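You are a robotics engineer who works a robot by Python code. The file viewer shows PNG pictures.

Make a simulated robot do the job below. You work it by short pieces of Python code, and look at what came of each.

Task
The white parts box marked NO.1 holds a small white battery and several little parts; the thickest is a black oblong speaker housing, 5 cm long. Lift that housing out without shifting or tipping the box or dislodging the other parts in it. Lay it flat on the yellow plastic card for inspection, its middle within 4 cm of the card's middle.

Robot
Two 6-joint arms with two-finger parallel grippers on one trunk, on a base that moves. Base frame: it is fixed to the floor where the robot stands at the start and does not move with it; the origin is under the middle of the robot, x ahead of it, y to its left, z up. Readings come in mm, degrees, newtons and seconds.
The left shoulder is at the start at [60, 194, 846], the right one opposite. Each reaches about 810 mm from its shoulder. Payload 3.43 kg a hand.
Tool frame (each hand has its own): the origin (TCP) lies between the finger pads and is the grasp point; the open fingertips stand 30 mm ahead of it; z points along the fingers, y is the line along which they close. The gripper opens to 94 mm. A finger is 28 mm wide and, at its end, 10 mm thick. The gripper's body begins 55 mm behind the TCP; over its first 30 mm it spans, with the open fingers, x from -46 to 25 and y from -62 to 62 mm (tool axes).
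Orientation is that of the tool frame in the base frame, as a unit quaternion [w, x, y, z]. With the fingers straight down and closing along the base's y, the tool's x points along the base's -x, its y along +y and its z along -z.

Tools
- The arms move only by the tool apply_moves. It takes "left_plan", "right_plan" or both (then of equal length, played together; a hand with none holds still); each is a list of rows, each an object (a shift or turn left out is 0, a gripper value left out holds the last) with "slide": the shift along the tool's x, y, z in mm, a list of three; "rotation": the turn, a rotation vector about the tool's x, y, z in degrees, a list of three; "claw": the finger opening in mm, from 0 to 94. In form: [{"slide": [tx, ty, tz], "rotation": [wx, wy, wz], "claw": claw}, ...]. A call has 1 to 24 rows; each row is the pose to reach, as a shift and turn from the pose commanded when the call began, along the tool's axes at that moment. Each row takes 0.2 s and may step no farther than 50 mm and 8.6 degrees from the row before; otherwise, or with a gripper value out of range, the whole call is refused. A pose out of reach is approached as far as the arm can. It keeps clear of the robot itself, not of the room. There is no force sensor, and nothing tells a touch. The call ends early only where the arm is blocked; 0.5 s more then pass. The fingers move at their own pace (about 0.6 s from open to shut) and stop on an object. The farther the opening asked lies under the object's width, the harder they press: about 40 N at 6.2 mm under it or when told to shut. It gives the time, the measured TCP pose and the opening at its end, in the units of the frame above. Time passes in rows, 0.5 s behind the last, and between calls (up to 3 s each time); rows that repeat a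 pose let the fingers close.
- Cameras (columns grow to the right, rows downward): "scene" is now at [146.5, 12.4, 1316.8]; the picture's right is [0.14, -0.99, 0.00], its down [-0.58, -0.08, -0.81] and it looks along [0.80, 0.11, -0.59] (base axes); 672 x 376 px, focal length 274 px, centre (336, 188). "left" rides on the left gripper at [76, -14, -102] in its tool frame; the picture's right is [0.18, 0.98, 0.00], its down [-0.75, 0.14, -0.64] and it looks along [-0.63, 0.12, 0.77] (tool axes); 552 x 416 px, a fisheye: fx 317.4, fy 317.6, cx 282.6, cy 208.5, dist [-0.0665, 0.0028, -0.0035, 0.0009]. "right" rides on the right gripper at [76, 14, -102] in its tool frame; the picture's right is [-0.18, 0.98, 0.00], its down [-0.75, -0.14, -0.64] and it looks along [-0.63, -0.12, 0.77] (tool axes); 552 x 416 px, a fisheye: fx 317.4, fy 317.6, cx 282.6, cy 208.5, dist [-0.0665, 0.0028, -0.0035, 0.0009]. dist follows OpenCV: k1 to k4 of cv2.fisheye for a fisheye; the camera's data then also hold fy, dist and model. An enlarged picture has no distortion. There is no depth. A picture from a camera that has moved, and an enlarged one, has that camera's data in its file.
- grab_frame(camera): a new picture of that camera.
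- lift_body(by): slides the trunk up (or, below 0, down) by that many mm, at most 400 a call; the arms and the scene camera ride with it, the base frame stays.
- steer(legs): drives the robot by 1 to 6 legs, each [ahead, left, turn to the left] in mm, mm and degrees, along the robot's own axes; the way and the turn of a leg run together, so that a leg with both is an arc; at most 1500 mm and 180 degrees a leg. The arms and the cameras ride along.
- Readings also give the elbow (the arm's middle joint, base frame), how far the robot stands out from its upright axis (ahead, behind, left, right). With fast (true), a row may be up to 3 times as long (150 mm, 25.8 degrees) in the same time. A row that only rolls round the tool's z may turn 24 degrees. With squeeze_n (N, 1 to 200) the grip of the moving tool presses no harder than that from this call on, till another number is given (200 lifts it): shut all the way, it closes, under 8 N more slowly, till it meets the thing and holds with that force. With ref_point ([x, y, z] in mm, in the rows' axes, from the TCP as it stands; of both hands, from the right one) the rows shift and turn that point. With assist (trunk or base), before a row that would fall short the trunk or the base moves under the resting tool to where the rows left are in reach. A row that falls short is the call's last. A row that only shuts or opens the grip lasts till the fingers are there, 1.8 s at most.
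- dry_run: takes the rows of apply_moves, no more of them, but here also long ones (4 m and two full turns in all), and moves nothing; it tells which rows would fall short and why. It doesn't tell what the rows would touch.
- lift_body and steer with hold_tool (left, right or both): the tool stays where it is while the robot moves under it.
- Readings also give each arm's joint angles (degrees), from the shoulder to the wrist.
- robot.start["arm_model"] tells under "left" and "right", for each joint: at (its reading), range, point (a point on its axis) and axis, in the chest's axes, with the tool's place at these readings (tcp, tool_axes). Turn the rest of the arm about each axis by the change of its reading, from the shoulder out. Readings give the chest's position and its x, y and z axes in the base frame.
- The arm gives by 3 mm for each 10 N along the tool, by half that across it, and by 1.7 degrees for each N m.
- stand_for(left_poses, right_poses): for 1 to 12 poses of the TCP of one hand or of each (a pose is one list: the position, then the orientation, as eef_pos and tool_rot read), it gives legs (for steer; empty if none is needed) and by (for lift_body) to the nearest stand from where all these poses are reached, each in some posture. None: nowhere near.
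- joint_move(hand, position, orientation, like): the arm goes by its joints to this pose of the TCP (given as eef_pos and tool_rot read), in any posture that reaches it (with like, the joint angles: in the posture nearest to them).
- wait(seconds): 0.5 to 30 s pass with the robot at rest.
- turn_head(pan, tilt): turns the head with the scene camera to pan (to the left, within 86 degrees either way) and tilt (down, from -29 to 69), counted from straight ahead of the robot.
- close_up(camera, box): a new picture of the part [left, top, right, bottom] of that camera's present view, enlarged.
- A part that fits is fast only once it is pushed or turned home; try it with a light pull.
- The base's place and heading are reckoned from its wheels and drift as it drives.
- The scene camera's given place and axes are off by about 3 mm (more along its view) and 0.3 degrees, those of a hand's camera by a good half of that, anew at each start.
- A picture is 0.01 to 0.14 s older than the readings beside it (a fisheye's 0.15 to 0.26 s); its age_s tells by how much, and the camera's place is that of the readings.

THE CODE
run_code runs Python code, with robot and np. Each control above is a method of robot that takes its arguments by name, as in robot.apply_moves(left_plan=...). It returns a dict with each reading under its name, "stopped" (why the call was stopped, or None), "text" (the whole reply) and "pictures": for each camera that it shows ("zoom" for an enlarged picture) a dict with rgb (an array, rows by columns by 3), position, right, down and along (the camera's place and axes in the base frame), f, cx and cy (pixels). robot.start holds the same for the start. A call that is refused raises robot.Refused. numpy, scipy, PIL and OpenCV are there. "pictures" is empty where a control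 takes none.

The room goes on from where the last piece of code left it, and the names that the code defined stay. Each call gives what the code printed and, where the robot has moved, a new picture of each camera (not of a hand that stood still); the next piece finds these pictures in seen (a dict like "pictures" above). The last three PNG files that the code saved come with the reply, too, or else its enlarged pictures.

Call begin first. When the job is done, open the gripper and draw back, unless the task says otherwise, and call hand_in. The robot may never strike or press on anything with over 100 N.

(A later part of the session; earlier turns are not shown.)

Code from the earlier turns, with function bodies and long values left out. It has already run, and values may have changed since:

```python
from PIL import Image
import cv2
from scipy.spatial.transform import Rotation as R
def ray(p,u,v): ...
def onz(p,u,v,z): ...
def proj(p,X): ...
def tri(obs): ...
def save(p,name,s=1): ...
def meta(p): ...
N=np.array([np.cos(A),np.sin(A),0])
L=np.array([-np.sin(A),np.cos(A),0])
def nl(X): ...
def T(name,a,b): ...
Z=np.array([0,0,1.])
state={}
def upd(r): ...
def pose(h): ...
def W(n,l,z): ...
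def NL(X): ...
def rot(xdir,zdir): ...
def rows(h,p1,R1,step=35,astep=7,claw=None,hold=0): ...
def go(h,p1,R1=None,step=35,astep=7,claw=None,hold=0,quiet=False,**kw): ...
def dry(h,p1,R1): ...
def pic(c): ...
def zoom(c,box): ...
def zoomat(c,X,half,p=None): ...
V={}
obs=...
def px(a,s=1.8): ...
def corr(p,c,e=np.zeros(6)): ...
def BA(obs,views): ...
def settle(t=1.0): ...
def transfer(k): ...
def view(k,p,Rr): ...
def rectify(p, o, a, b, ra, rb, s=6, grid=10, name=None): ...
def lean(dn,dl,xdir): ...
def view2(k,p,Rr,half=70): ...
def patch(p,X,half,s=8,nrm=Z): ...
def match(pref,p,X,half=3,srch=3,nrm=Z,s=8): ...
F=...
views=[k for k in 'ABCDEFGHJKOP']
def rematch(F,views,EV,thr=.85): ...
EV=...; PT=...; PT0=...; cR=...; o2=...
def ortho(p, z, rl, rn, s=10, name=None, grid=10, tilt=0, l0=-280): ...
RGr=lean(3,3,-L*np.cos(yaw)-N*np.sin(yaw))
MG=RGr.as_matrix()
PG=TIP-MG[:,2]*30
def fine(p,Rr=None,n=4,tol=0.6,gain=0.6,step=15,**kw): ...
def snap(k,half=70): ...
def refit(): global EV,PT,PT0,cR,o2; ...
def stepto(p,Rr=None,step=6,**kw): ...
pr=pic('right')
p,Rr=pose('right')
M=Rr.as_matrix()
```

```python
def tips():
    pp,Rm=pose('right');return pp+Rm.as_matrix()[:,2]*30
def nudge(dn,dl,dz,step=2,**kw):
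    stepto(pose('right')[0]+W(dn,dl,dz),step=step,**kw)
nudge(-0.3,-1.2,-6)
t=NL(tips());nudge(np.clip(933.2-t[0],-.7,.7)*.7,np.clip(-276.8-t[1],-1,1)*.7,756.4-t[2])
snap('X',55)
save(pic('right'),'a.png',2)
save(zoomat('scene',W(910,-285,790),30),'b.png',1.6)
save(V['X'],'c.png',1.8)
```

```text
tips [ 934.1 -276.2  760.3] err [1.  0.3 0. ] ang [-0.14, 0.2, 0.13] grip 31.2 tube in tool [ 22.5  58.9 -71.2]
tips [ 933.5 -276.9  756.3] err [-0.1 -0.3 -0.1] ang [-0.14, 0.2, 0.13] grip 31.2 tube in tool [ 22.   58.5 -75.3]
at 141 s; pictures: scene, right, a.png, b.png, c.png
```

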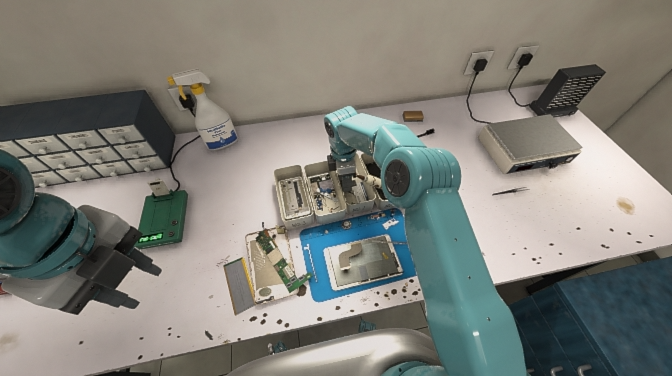

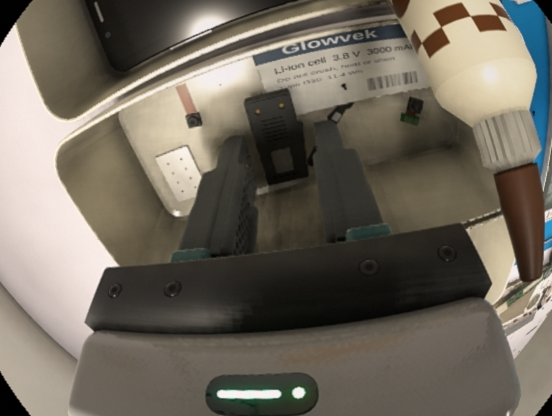

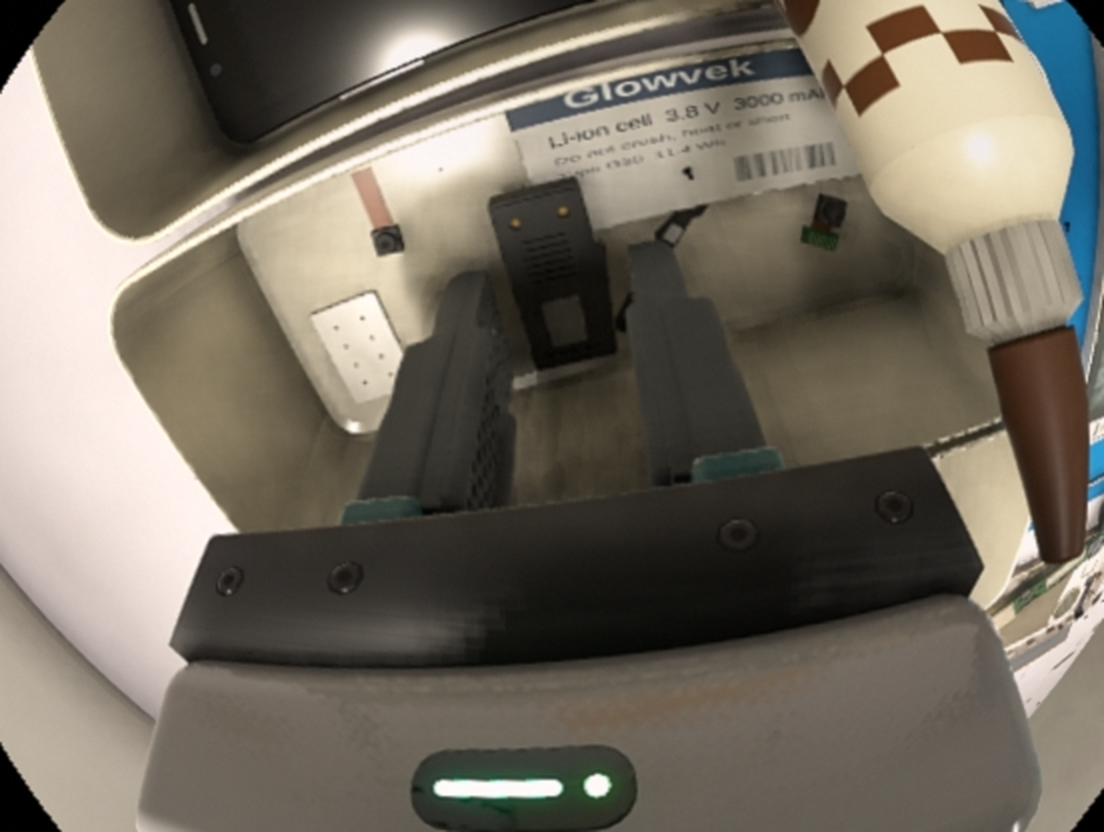

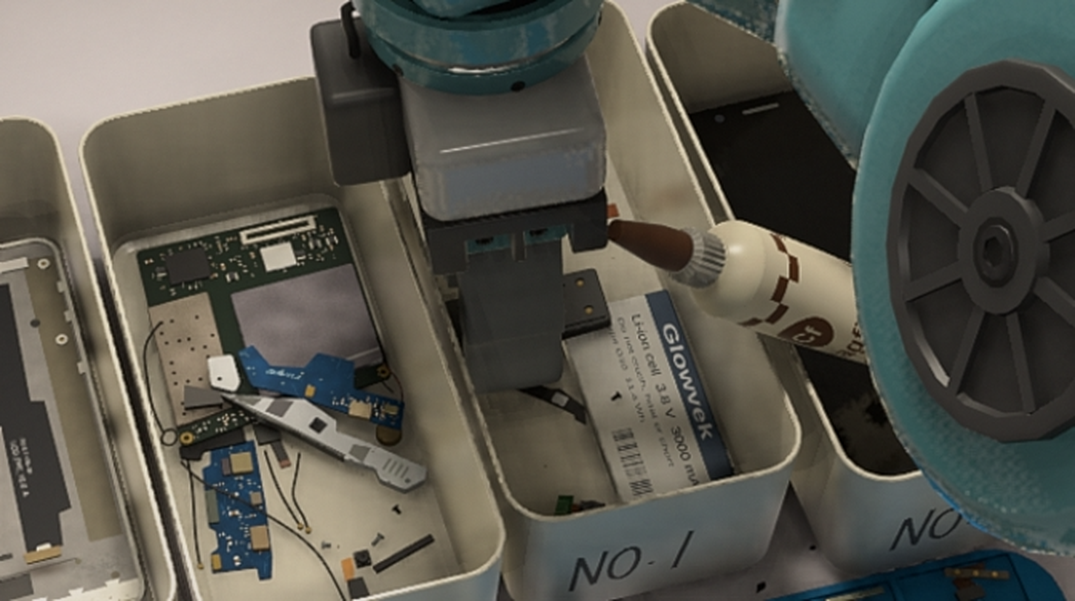

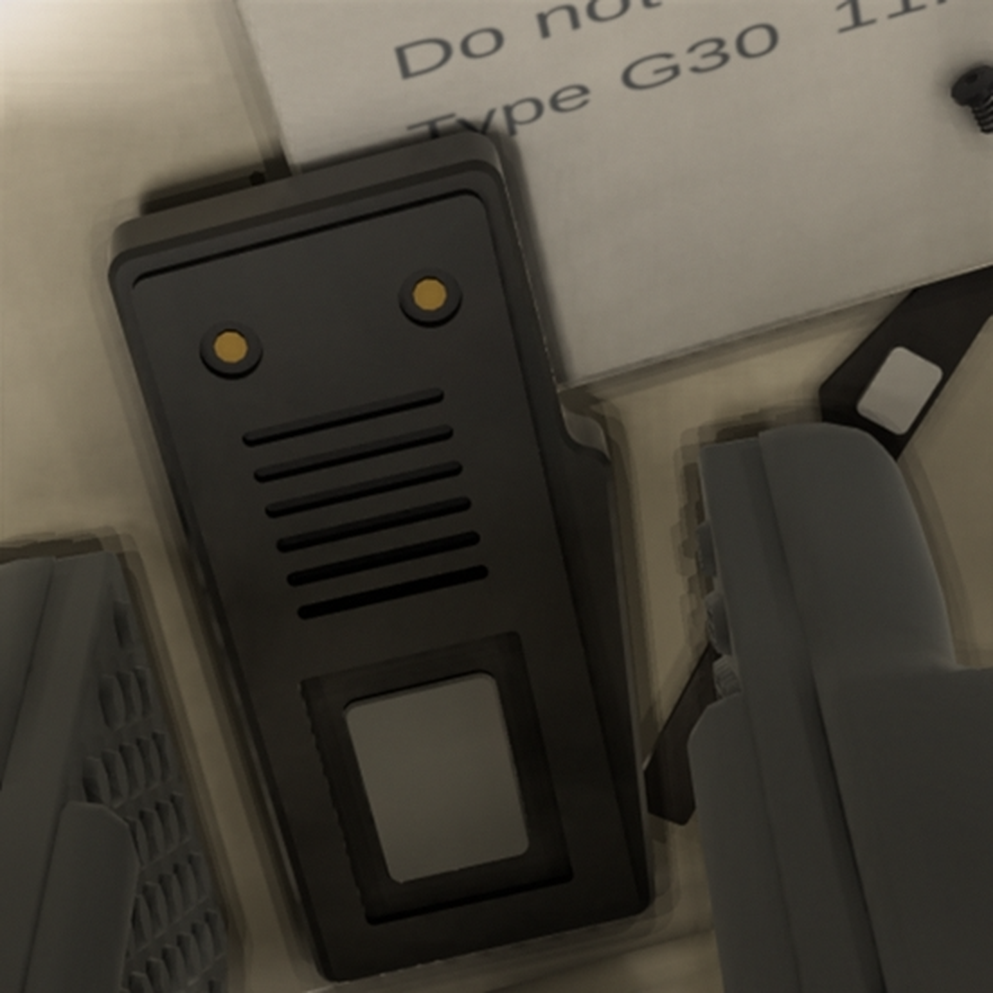

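```python
nudge(-0.2,-0.3,-0.8)
snap('Y',55)
r=upd(robot.apply_moves(right_plan=[{'claw':26}]));settle(0.6);print(state['right_grip_width'])
r=upd(robot.apply_moves(right_plan=[{'claw':0}],squeeze_n=12));settle(1.0)
print(r['stopped'],state['right_grip_width'],NL(tips()))
g0=zoomat('right',W(928,-287,757),55);g0['pose']=pose('right')
save(V['Y'],'a.png',1.8);save(g0,'b.png',1.8)
```

```text
tips [ 933.9 -278.6  756.2] err [ 0.7 -1.4  0.7] ang [-0.14, 0.2, 0.13] grip 31.2 tube in tool [ 20.3  59.1 -75.4]
26.3
None 22.7 [ 933.9 -278.6  756.2]
at 145 s; pictures: scene, right, a.png, b.png
```

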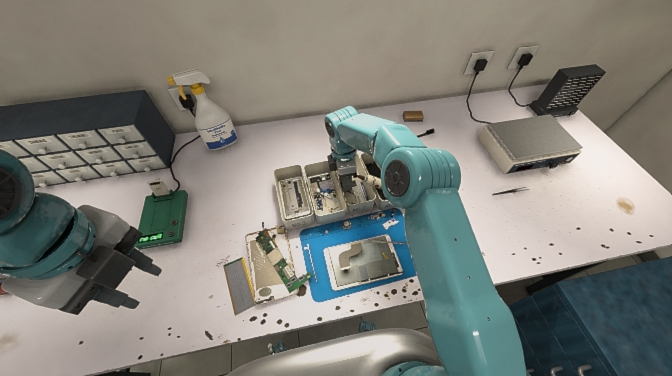

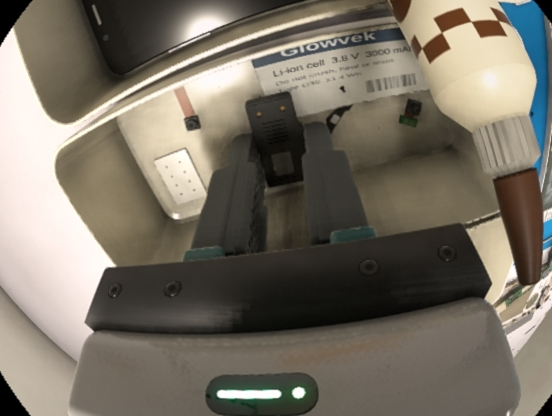

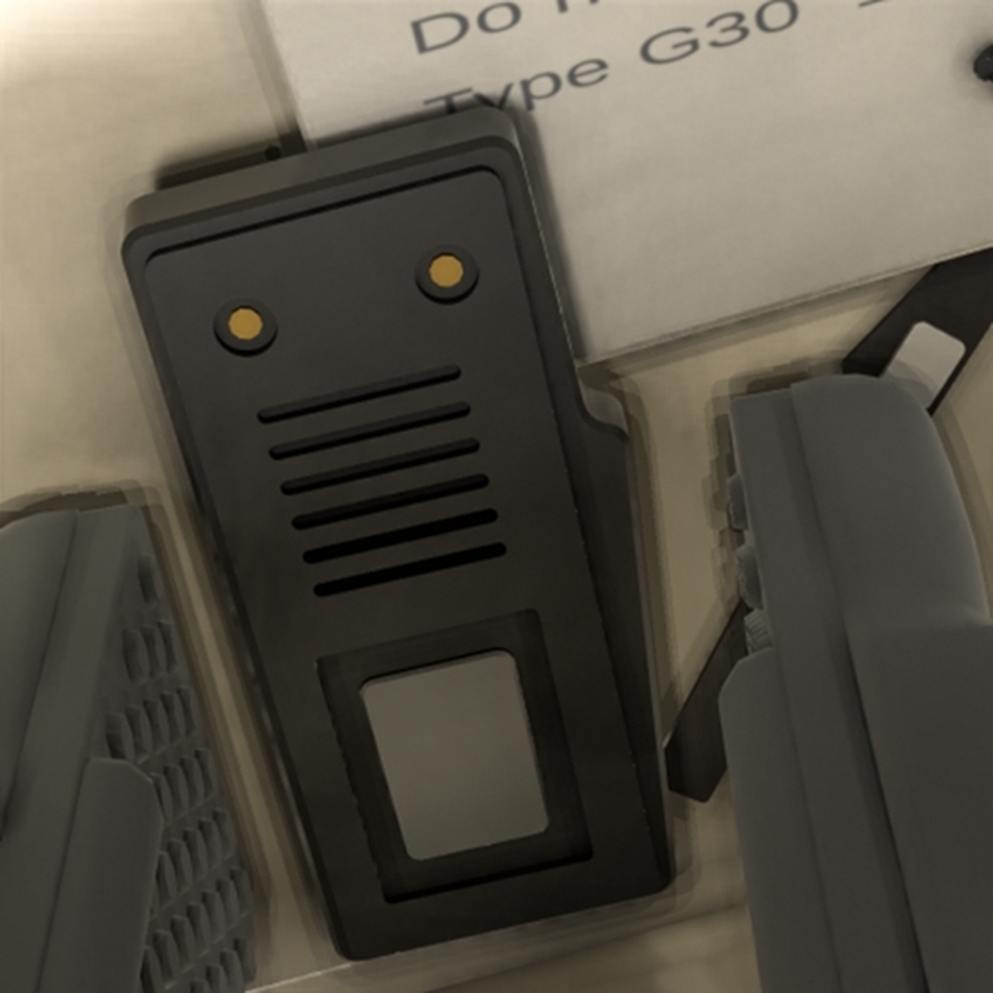

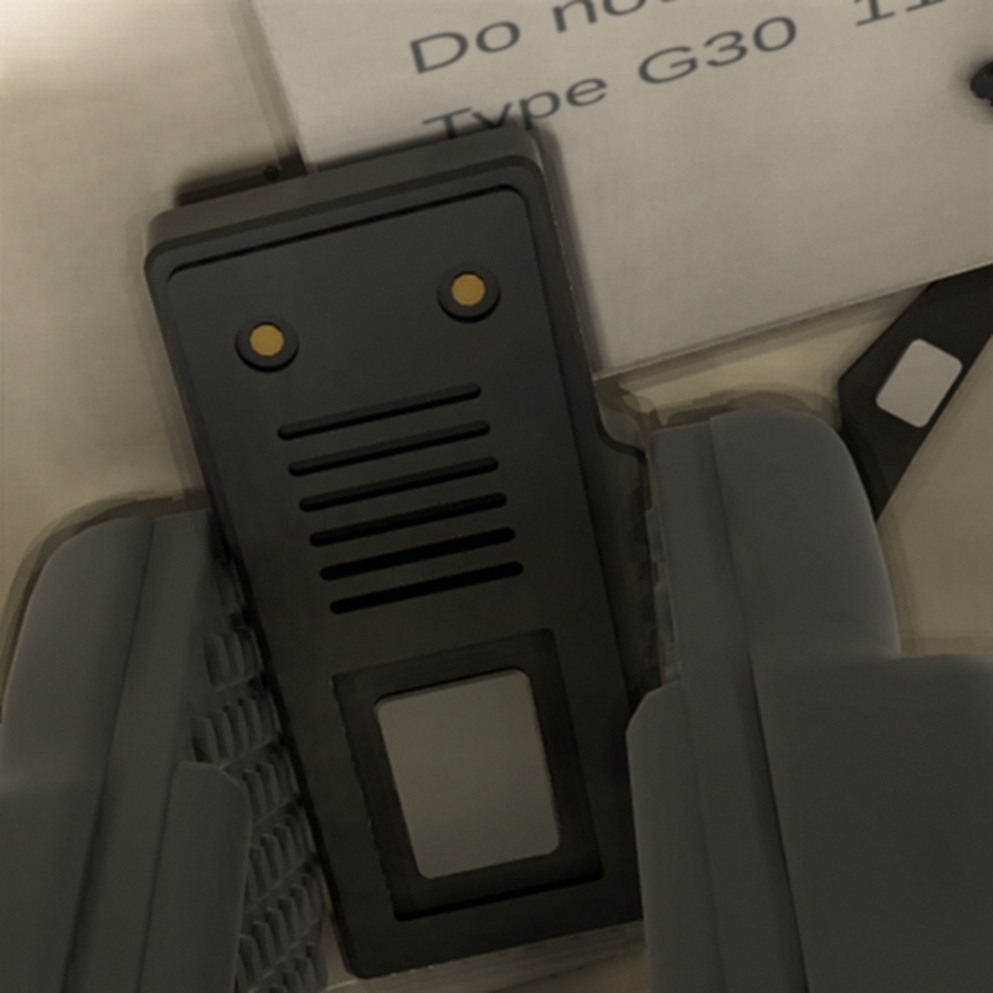

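```python
def tz(X_tool,half):
    p,Rr=pose('right');z=zoomat('right',p+Rr.apply(X_tool),half);z['pose']=(p,Rr);return z
h0=tz([6,0,28],55)
nudge(0.6,0,10,step=2)
h1=tz([6,0,28],55)
save(h0,'a.png',1.5);save(h1,'b.png',1.5)
```

```text
tips [ 931.8 -278.3  767.1] err [-2.6  0.3  0.9] ang [-0.61, 0.11, -0.05] grip 22.7 tube in tool [ 19.6  57.3 -64.2]
at 148 s; pictures: scene, right, a.png, b.png
```

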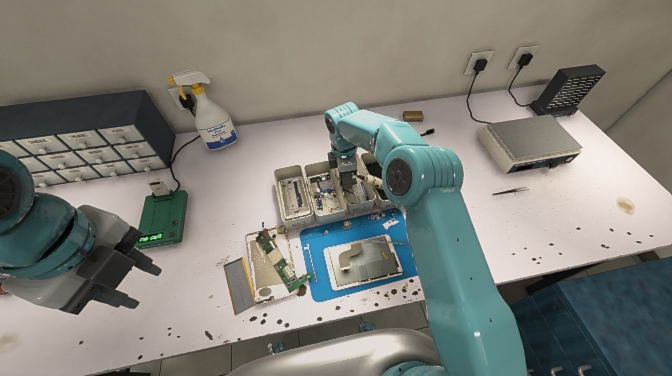

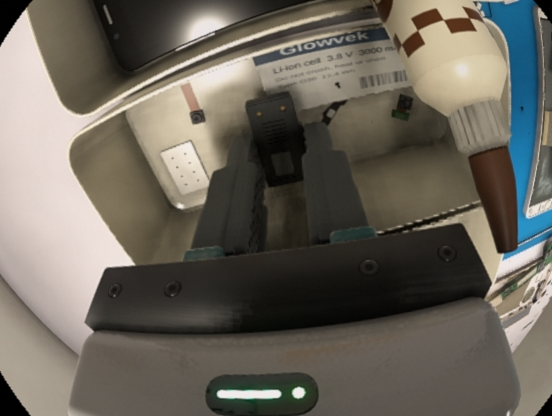

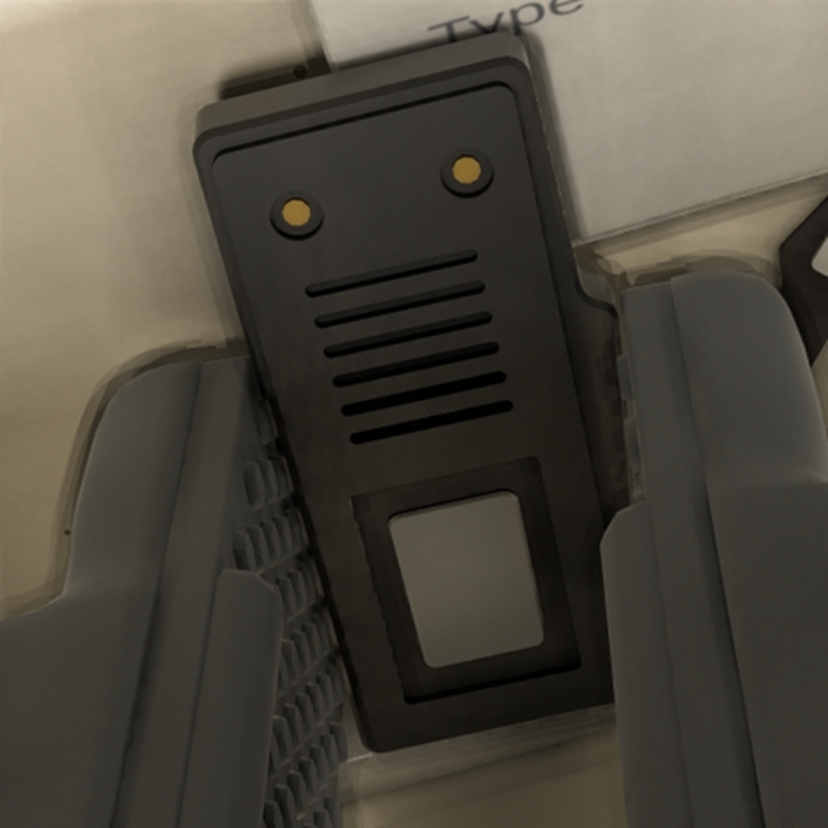

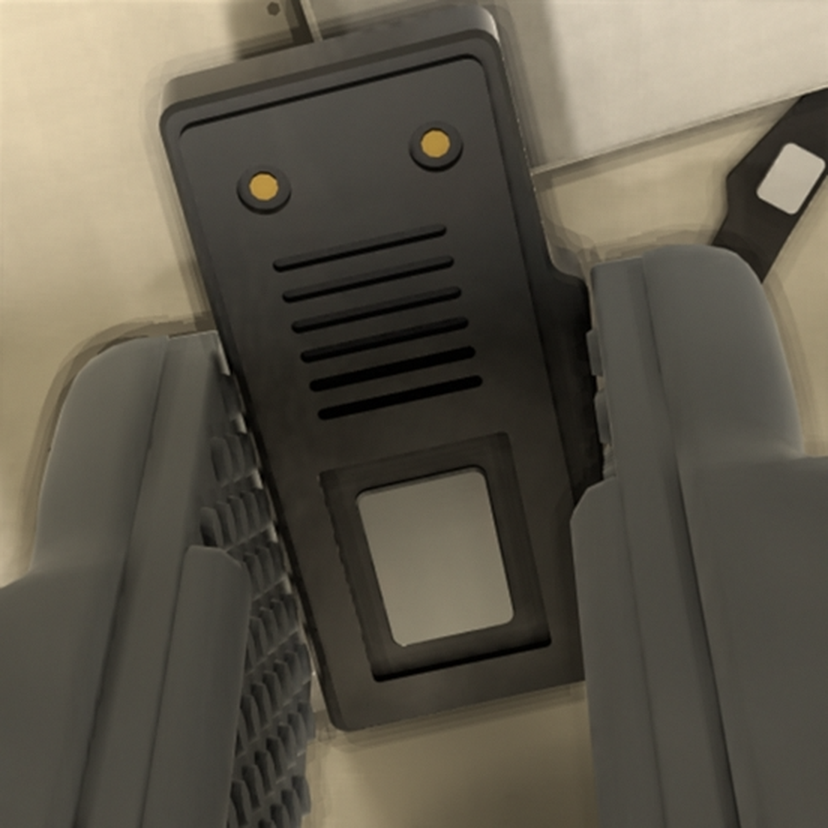

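```python
nudge(4,-0.5,22,step=4)
nudge(4,-1,45,step=8)
nudge(0,0,85,step=15)
h2=tz([6,0,28],55);save(h2,'a.png',1.2)
save(zoomat('scene',W(910,-285,790),30),'b.png',1.6)
```

```text
tips [ 938.3 -276.8  788.7] err [ 2.5  2.  -0.4] ang [-0.61, 0.11, -0.05] grip 22.7 tube in tool [ 20.1  62.4 -42.2]
tips [ 940.9 -278.7  832.5] err [-1.4 -0.9 -1.2] ang [-0.61, 0.11, -0.05] grip 22.7 tube in tool [15.9 62.4  1.5]
tips [ 938.4 -280.4  918.4] err [-2.5 -1.8  0.9] ang [-0.68, 0.02, 0.11] grip 22.7 tube in tool [ 9.5 54.6 86.9]
at 155 s; pictures: scene, right, a.png, b.png
```

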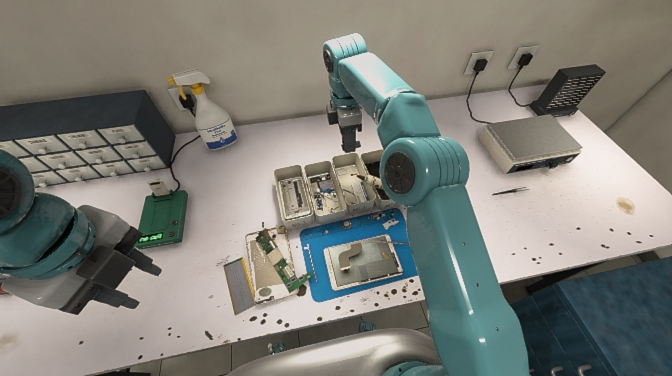

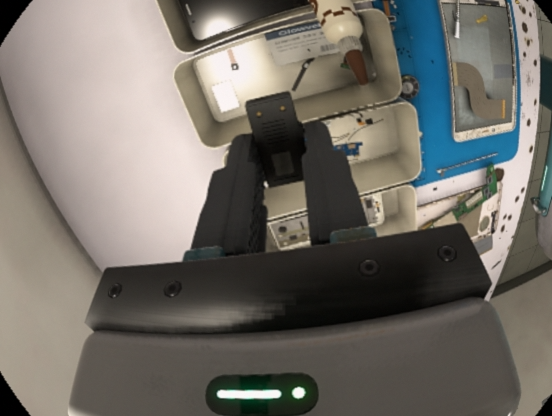

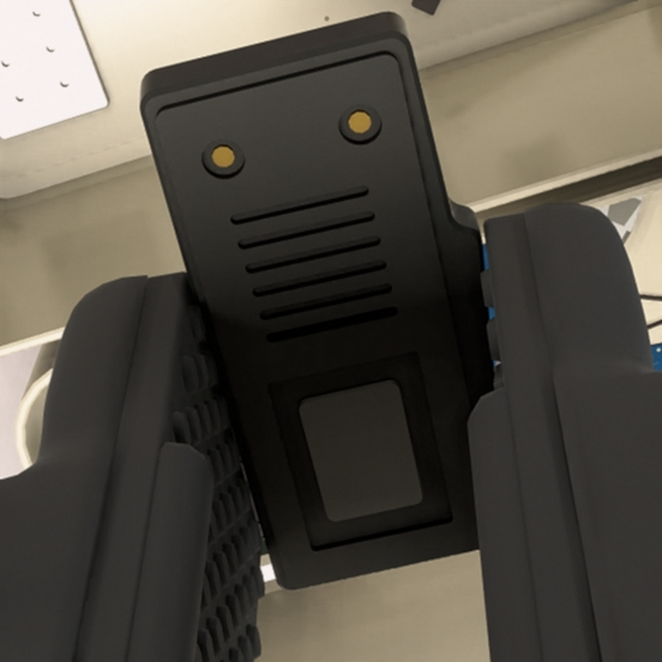

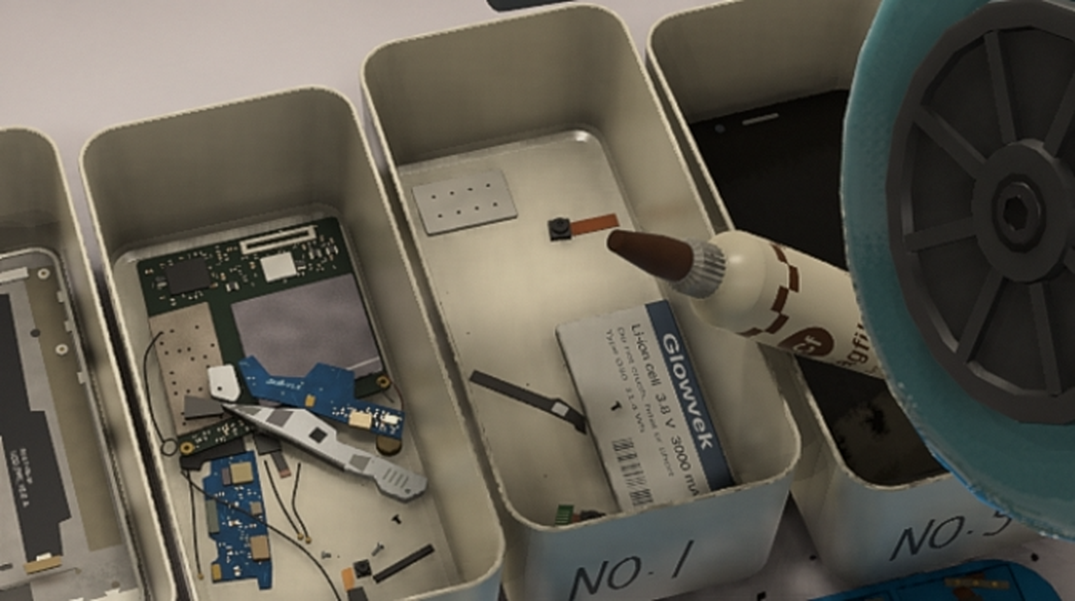

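```python
pg,Rg=g0['pose']
nH=Z+L*np.tan(np.radians(7.5))+N*np.tan(np.radians(1.5));nH/=np.linalg.norm(nH)
nT=Rg.inv().apply(nH);cT=Rg.inv().apply(W(933.9,-282.7,756.0)-pg)
xT=Rg.inv().apply(-L*np.cos(np.radians(1.4))-N*np.sin(np.radians(1.4)))
print(nT,cT)
def level(xdir):
    return rot(xdir,-Z)*rot(xT,-nT).inv()
CC=W(887,-588,751)
go('right',W(915,-450,950),step=25)
go('right',W(887,-575,940),step=25);settle(1.2)
K={}
K['a']=zoomat('right',CC,100)
xd=-np.array([1.,0,0])
RP=level(xd)
go('right',W(860,-575,930),RP,step=20,astep=6);settle(1.2)
K['b']=zoomat('right',CC,100)
save(K['a'],'a.png',1.8);save(K['b'],'b.png',1.8)
```

```text
[-0.1  0.  -1. ] [ 4.1 -0.2 30.4]
right nl [ 916.7 -450.   948.3] err [ 1.7  0.  -1.7] ang 0.11 grip 22.7 j [5.5, 48.6, 0.0, 47.8, -23.3, 85.6, -89.7]
right nl [ 886.7 -573.5  944.3] err [-0.3  1.5  4.3] ang 0.00 grip 22.7 j [18.4, 47.7, 0.0, 42.1, -23.0, 86.5, -104.2]
right nl [ 860.7 -576.4  926.7] err [ 0.7 -1.4 -3.3] ang 0.56 grip 22.7 j [22.6, 34.9, 0.0, 67.7, -17.6, 65.5, 6.6]
at 165 s; pictures: scene, right, a.png, b.png
```

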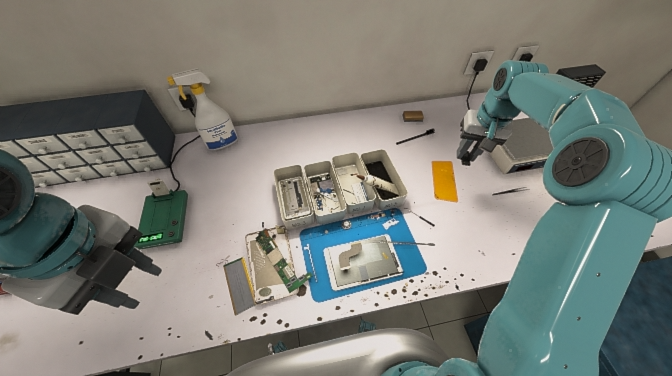

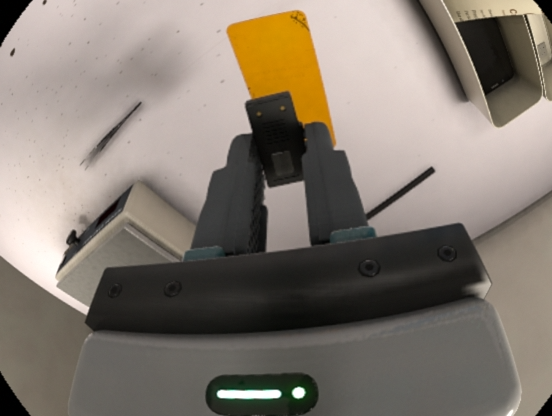

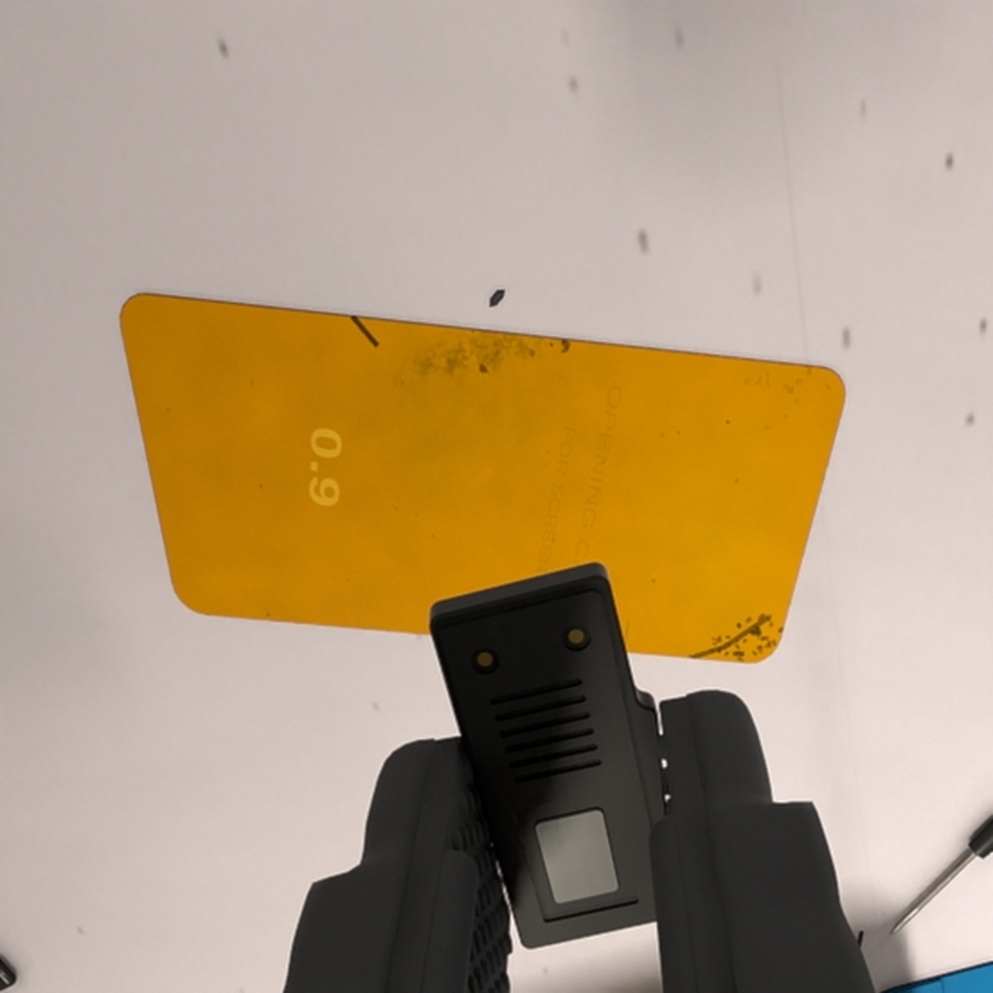

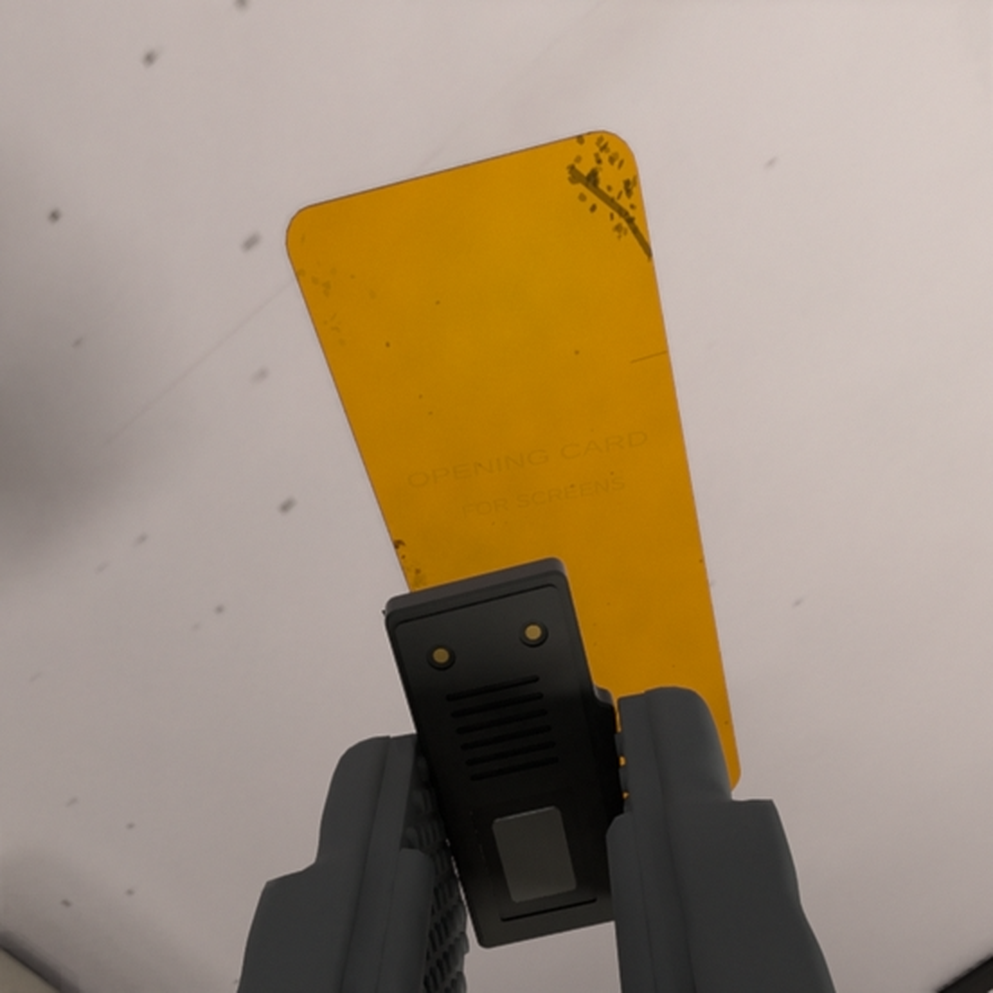

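```python
Ka,Kb=corr(K['a'],cR),corr(K['b'],cR)
for a,b in [((728,422),(388,344)),((737,480),(438,302)),((653,580),(577,352)),((565,345),(399,543)),((755,630),(593,178)),((643,241),(287,506)),((949,160),(55,215)),((846,338),(251,242))]:
    X,e=tri([(Ka,*px(a)),(Kb,*px(b))]);print(NL(X),e)
def cardfit(p,z):
    hsv=cv2.cvtColor(p['rgb'],cv2.COLOR_RGB2HSV);m=((hsv[...,1]>170)&(hsv[...,0]>12)&(hsv[...,0]<32)&(hsv[...,2]>100)).astype(np.uint8)
    c=max(cv2.findContours(m,cv2.RETR_EXTERNAL,cv2.CHAIN_APPROX_NONE)[0],key=cv2.contourArea)[:,0]
    P=np.array([onz(p,u,v,z)[:2] for u,v in c],np.float32);return cv2.minAreaRect(P)
print(cardfit(Ka,751.5),cardfit(Kb,751.5))
```

```text
[ 838.3 -584.1  754.1] [0.3, 0.3]
[ 838.1 -571.4  754.1] [0.3, 0.3]
[ 861.6 -553.7  754. ] [0.3, 0.3]
[ 870.9 -607.6  753.7] [0.3, 0.3]
[ 838.8 -535.3  753.7] [0.3, 0.3]
[ 850.4 -622.4  753.4] [0.2, 0.2]
[ 785.8 -621.4  752.3] [0.3, 0.3]
[ 809.9 -594.4  753.1] [0.2, 0.2]
((1052.8365478515625, -180.46475219726562), (160.4356689453125, 67.83367919921875), 4.3799920082092285) ((1049.86328125, -181.3813018798828), (151.9127655029297, 67.91675567626953), 3.8883450031280518)
at 165 s; pictures: none, as the robot has not moved
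```

```python
ca=np.radians(4.2);CD=np.array([np.cos(ca),np.sin(ca),0]);CL=np.array([-np.sin(ca),np.cos(ca),0])
CM=np.array([1052.,-180.7,752.5]);RP=level(-CD)
def hp(h,da=0,dl=0,Rr=None): return CM+Z*h+CD*da+CL*dl-(Rr or RP).apply(cT)
print(dry('right',hp(0),RP))
V['a']=K['a'];V['b']=K['b']
cv_=['a','b']
FC0=W(850,-565,752.5)
for k,(h,da,dl) in dict(c=(90,-70,40),d=(90,-70,-50),e=(70,20,-40),f=(70,20,40),g=(50,-40,0),h=(30,0,0)).items():
    go('right',hp(h,da,dl),RP,step=15,quiet=True);settle(1.2)
    V[k]=zoomat('right',FC0,85);V[k]['pose']=pose('right');cv_.append(k)
im=Image.new('RGB',(1500,1000))
for i,k in enumerate(cv_[2:]): im.paste(Image.fromarray(V[k]['rgb']).resize((500,500)),(500*(i%3),500*(i//3)))
im.save('a.png')
FC={'stain':(W(838.8,-535.3,753),6),'d1':(W(838.3,-584.1,753),2),'d2':(W(838.1,-571.4,753),2),'d3':(W(861.6,-553.7,753),2),'edge':(W(870.9,-607.6,753),4),'corner':(onz(Kb,*px((292,215)),753),6)}
Xc={n:onz(Kb,*proj(Kb,X+Z*0.8)[0],753.5) for n,(X,h) in FC.items()}
oc={}
for n,(X,h) in FC.items():
    oc[n]={}
    for k in cv_:
        uv,sc=match(Kb,corr(V[k],cR),Xc[n],h,3)
        if uv is not None and sc>.8:oc[n][k]=tuple((uv+.5)*1.8-.5)
print({n:''.join(o) for n,o in oc.items()})
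oc={n:o for n,o in oc.items() if len(o)>=3}
c2,PT2,_,EV2=BA({**o2,**oc},[v for v in views if v not in 'XY']+cv_)
for n in list(oc)+['dot1','flex','txt3']:print(n,NL(PT2[n]))
```

```text
every row is in reach
{'stain': 'abcdg', 'd1': 'abcdfgh', 'd2': 'abcdfh', 'd3': 'abdfgh', 'edge': 'abcefh', 'corner': 'abcdg'}
c [-0.47, 1.31, -0.66, -0.02, 0.09, 0.12] rms 0.49190887210957734 sd pt [0.2 0.3 1. ]
[[-0.02, 0.08, -0.13, -0.05, 0.02, 0.02], [0.1, -0.69, -0.12, -0.08, -0.03, -0.02], [0.07, 0.32, 0.03, 0.12, -0.03, -0.0], [-0.24, -0.18, -0.02, -0.02, 0.16, 0.02], [-0.35, 0.26, 0.11, 0.13, 0.16, 0.02], [0.06, -0.01, -0.01, -0.0, -0.02, 0.01], [0.05, 0.29, 0.16, 0.1, -0.02, -0.01], [-0.08, -0.22, 0.11, -0.05, 0.04, -0.0], [0.06, -0.01, 0.09, 0.0, -0.04, -0.0], [-0.29, 0.13, 0.04, 0.04, 0.04, 0.02], [0.44, -0.02, 0.05, -0.01, -0.17, 0.0], [-0.08, 0.19, -0.17, 0.05, 0.04, 0.04], [0.16, -0.22, 0.07, -0.07, -0.04, -0.01], [0.43, -0.18, -0.14, -0.05, -0.13, 0.01], [-0.33, 0.48, -0.05, 0.08, 0.07, -0.0], [-0.28, 0.1, 0.4, 0.03, 0.07, 0.01], [0.63, -0.25, -0.12, -0.05, -0.08, -0.02], [-0.05, -0.18, -0.24, -0.04, -0.0, 0.02], [0.15, 0.13, -0.02, 0.04, -0.05, -0.01], [-0.26, 0.22, -0.04, 0.07, 0.09, 0.01], [-0.45, -0.46, -0.11, -0.09, 0.2, -0.04], [0.11, -0.01, -0.02, -0.0, -0.02, -0.01], [0.09, 0.19, 0.02, 0.04, -0.02, 0.01], [0.94, -0.07, 0.02, -0.02, -0.14, 0.03], [0.01, 0.16, 0.09, 0.03, -0.01, 0.01], [-0.22, -0.34, 0.05, -0.05, 0.03, -0.02]]
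stain [ 838.6 -534.4  751.6]
d1 [ 838.1 -583.6  751.7]
d2 [ 837.9 -570.8  751.8]
d3 [ 861.6 -553.   751.7]
edge [ 871.  -607.4  751.6]
corner [ 810.9 -584.7  750.6]
dot1 [ 915.9 -279.7  752.7]
flex [ 971.4 -321.1  752.8]
txt3 [ 908.5 -308.9  756.9]
at 182 s; pictures: scene, right, a.png
```

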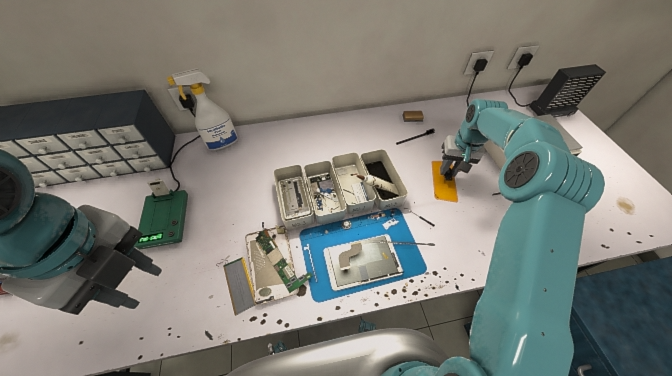

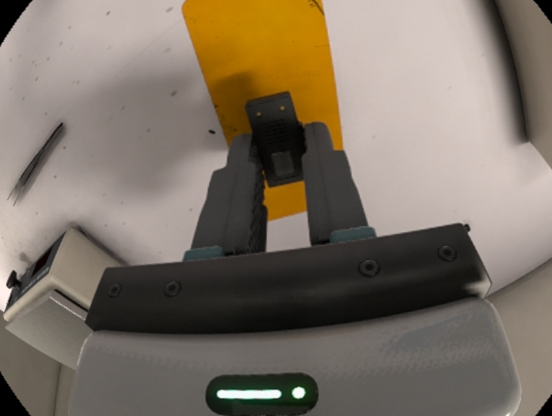

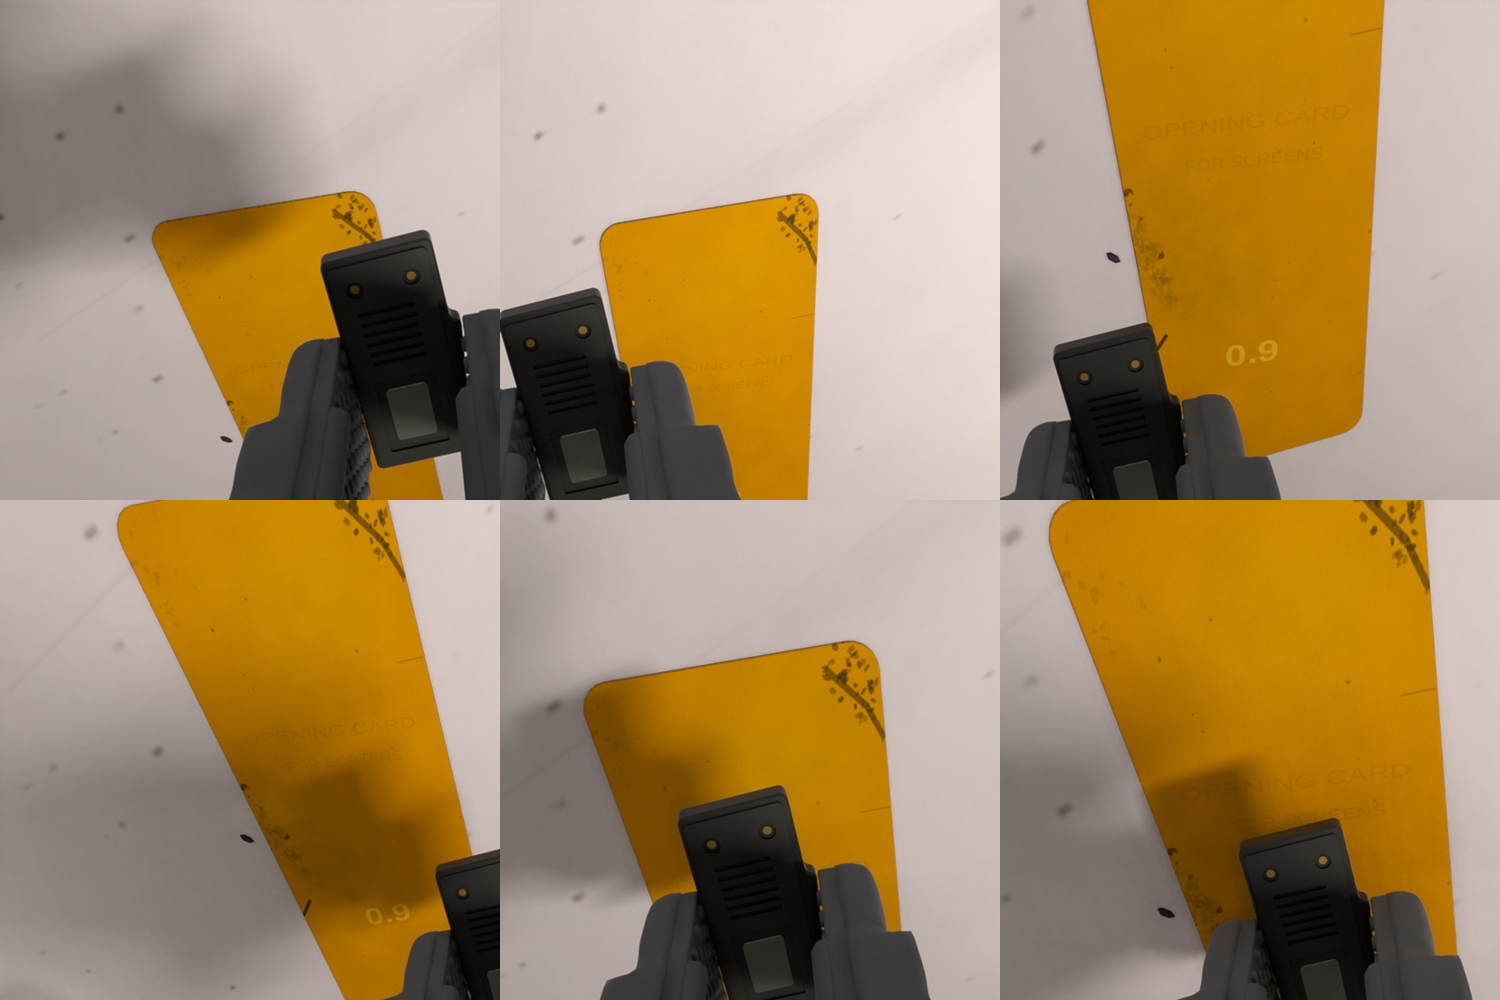

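```python
CM[2]=751.7
def hpos():
    p,Rr=pose('right');c=p+Rr.apply(cT)-CM;M=Rr.as_matrix()
    low=min((p+M@np.array([x,y,30]))[2] for x in(-14,14) for y in(-21,21))-CM[2]
    print('housing rel card',np.round([c@CD,c@CL,c[2]],1),'lowest tip %.1f'%low,'tilt %.1f'%np.degrees(np.arccos(Rr.apply(nT)[2])),'grip',state['right_grip_width']);return c[2]
hpos()
go('right',hp(12),RP,step=5,quiet=True);settle(.8);h=hpos()
go('right',pose('right')[0]+Z*(5-h),step=2,quiet=True);settle(.8);h=hpos()
go('right',pose('right')[0]+Z*(1.6-h),step=1,quiet=True);settle(.8);h=hpos()
save(tz([10,0,28],62),'a.png',1.6)
save(zoomat('scene',CM+Z*20,30),'b.png',1.6)
```

```text
housing rel card [ 1.1 -1.  30.8] lowest tip 29.7 tilt 0.2 grip 22.7
housing rel card [-1.3 -0.3 12. ] lowest tip 10.9 tilt 0.2 grip 22.7
housing rel card [ 0.2 -0.8  4.2] lowest tip 3.1 tilt 0.2 grip 22.7
housing rel card [0.5 0.4 0.9] lowest tip -0.2 tilt 0.2 grip 22.7
at 188 s; pictures: scene, right, a.png, b.png
```

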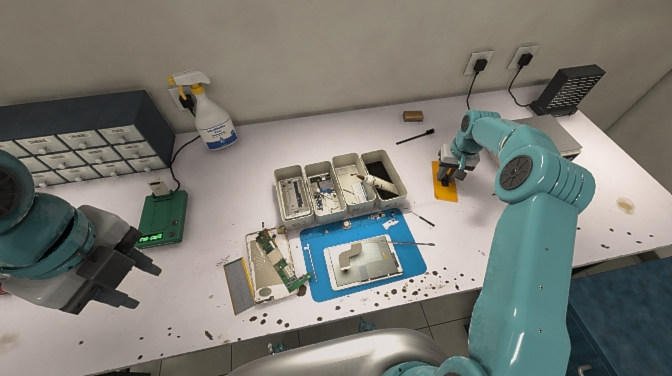

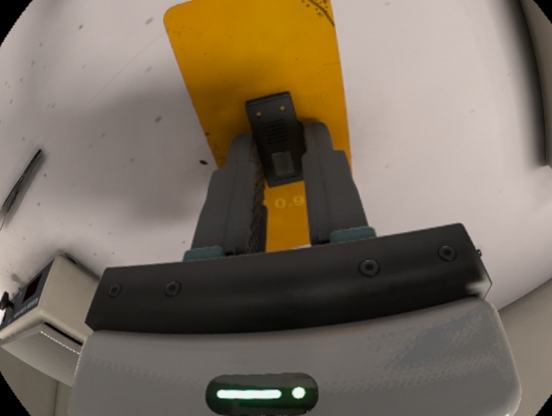

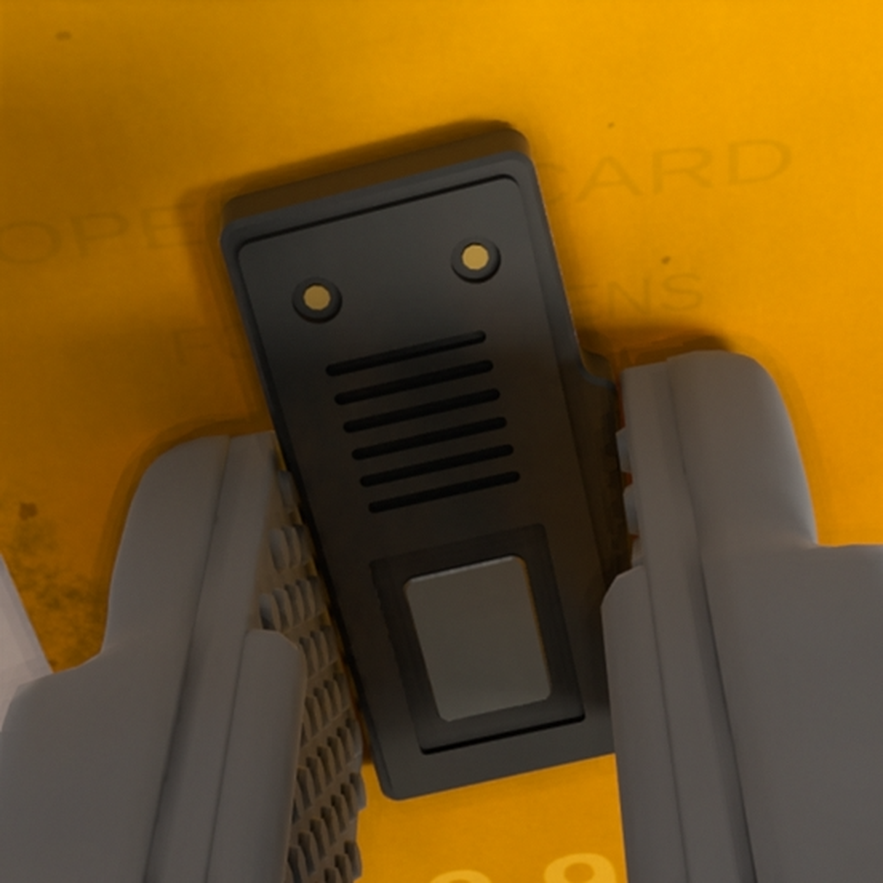

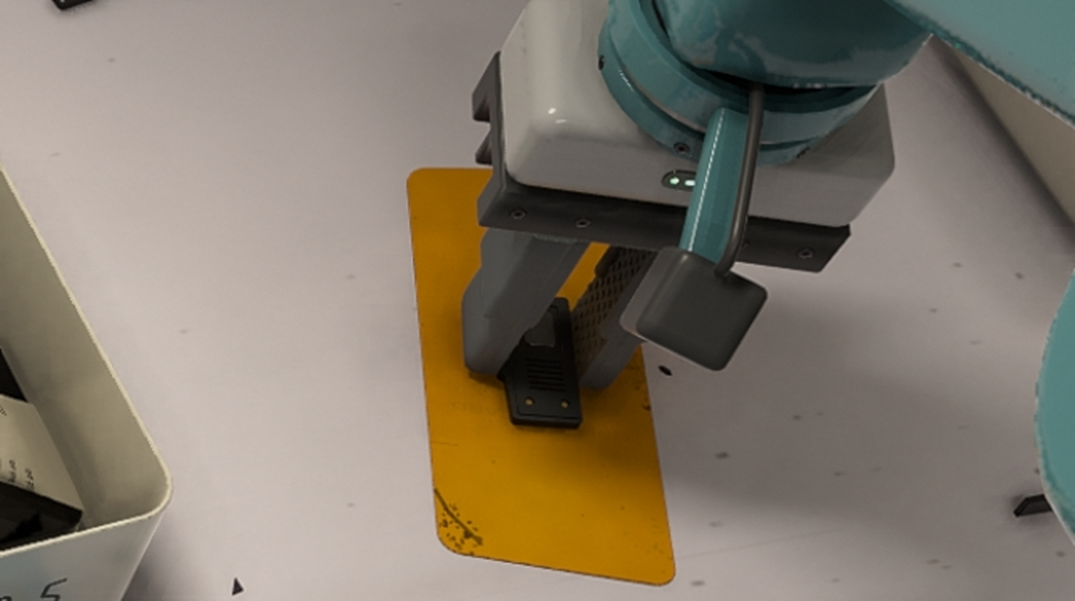

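```python
upd(robot.apply_moves(right_plan=[{'claw':27}]));settle(.6)
upd(robot.apply_moves(right_plan=[{'claw':33}]));settle(.6);print(state['right_grip_width'])
save(tz([10,0,28],62),'a.png',1.3)
go('right',pose('right')[0]+Z*15,step=4,quiet=True)
go('right',pose('right')[0]+Z*85,step=20,quiet=True)
upd(robot.apply_moves(right_plan=[{'claw':94}],squeeze_n=200));settle(1.2)
V['z1']=zoomat('right',CM,95);save(V['z1'],'b.png',1.6)
print(NL(tips()))
```

```text
32.9
[ 899.6 -584.5  853.4]
at 194 s; pictures: scene, right, a.png, b.png
```

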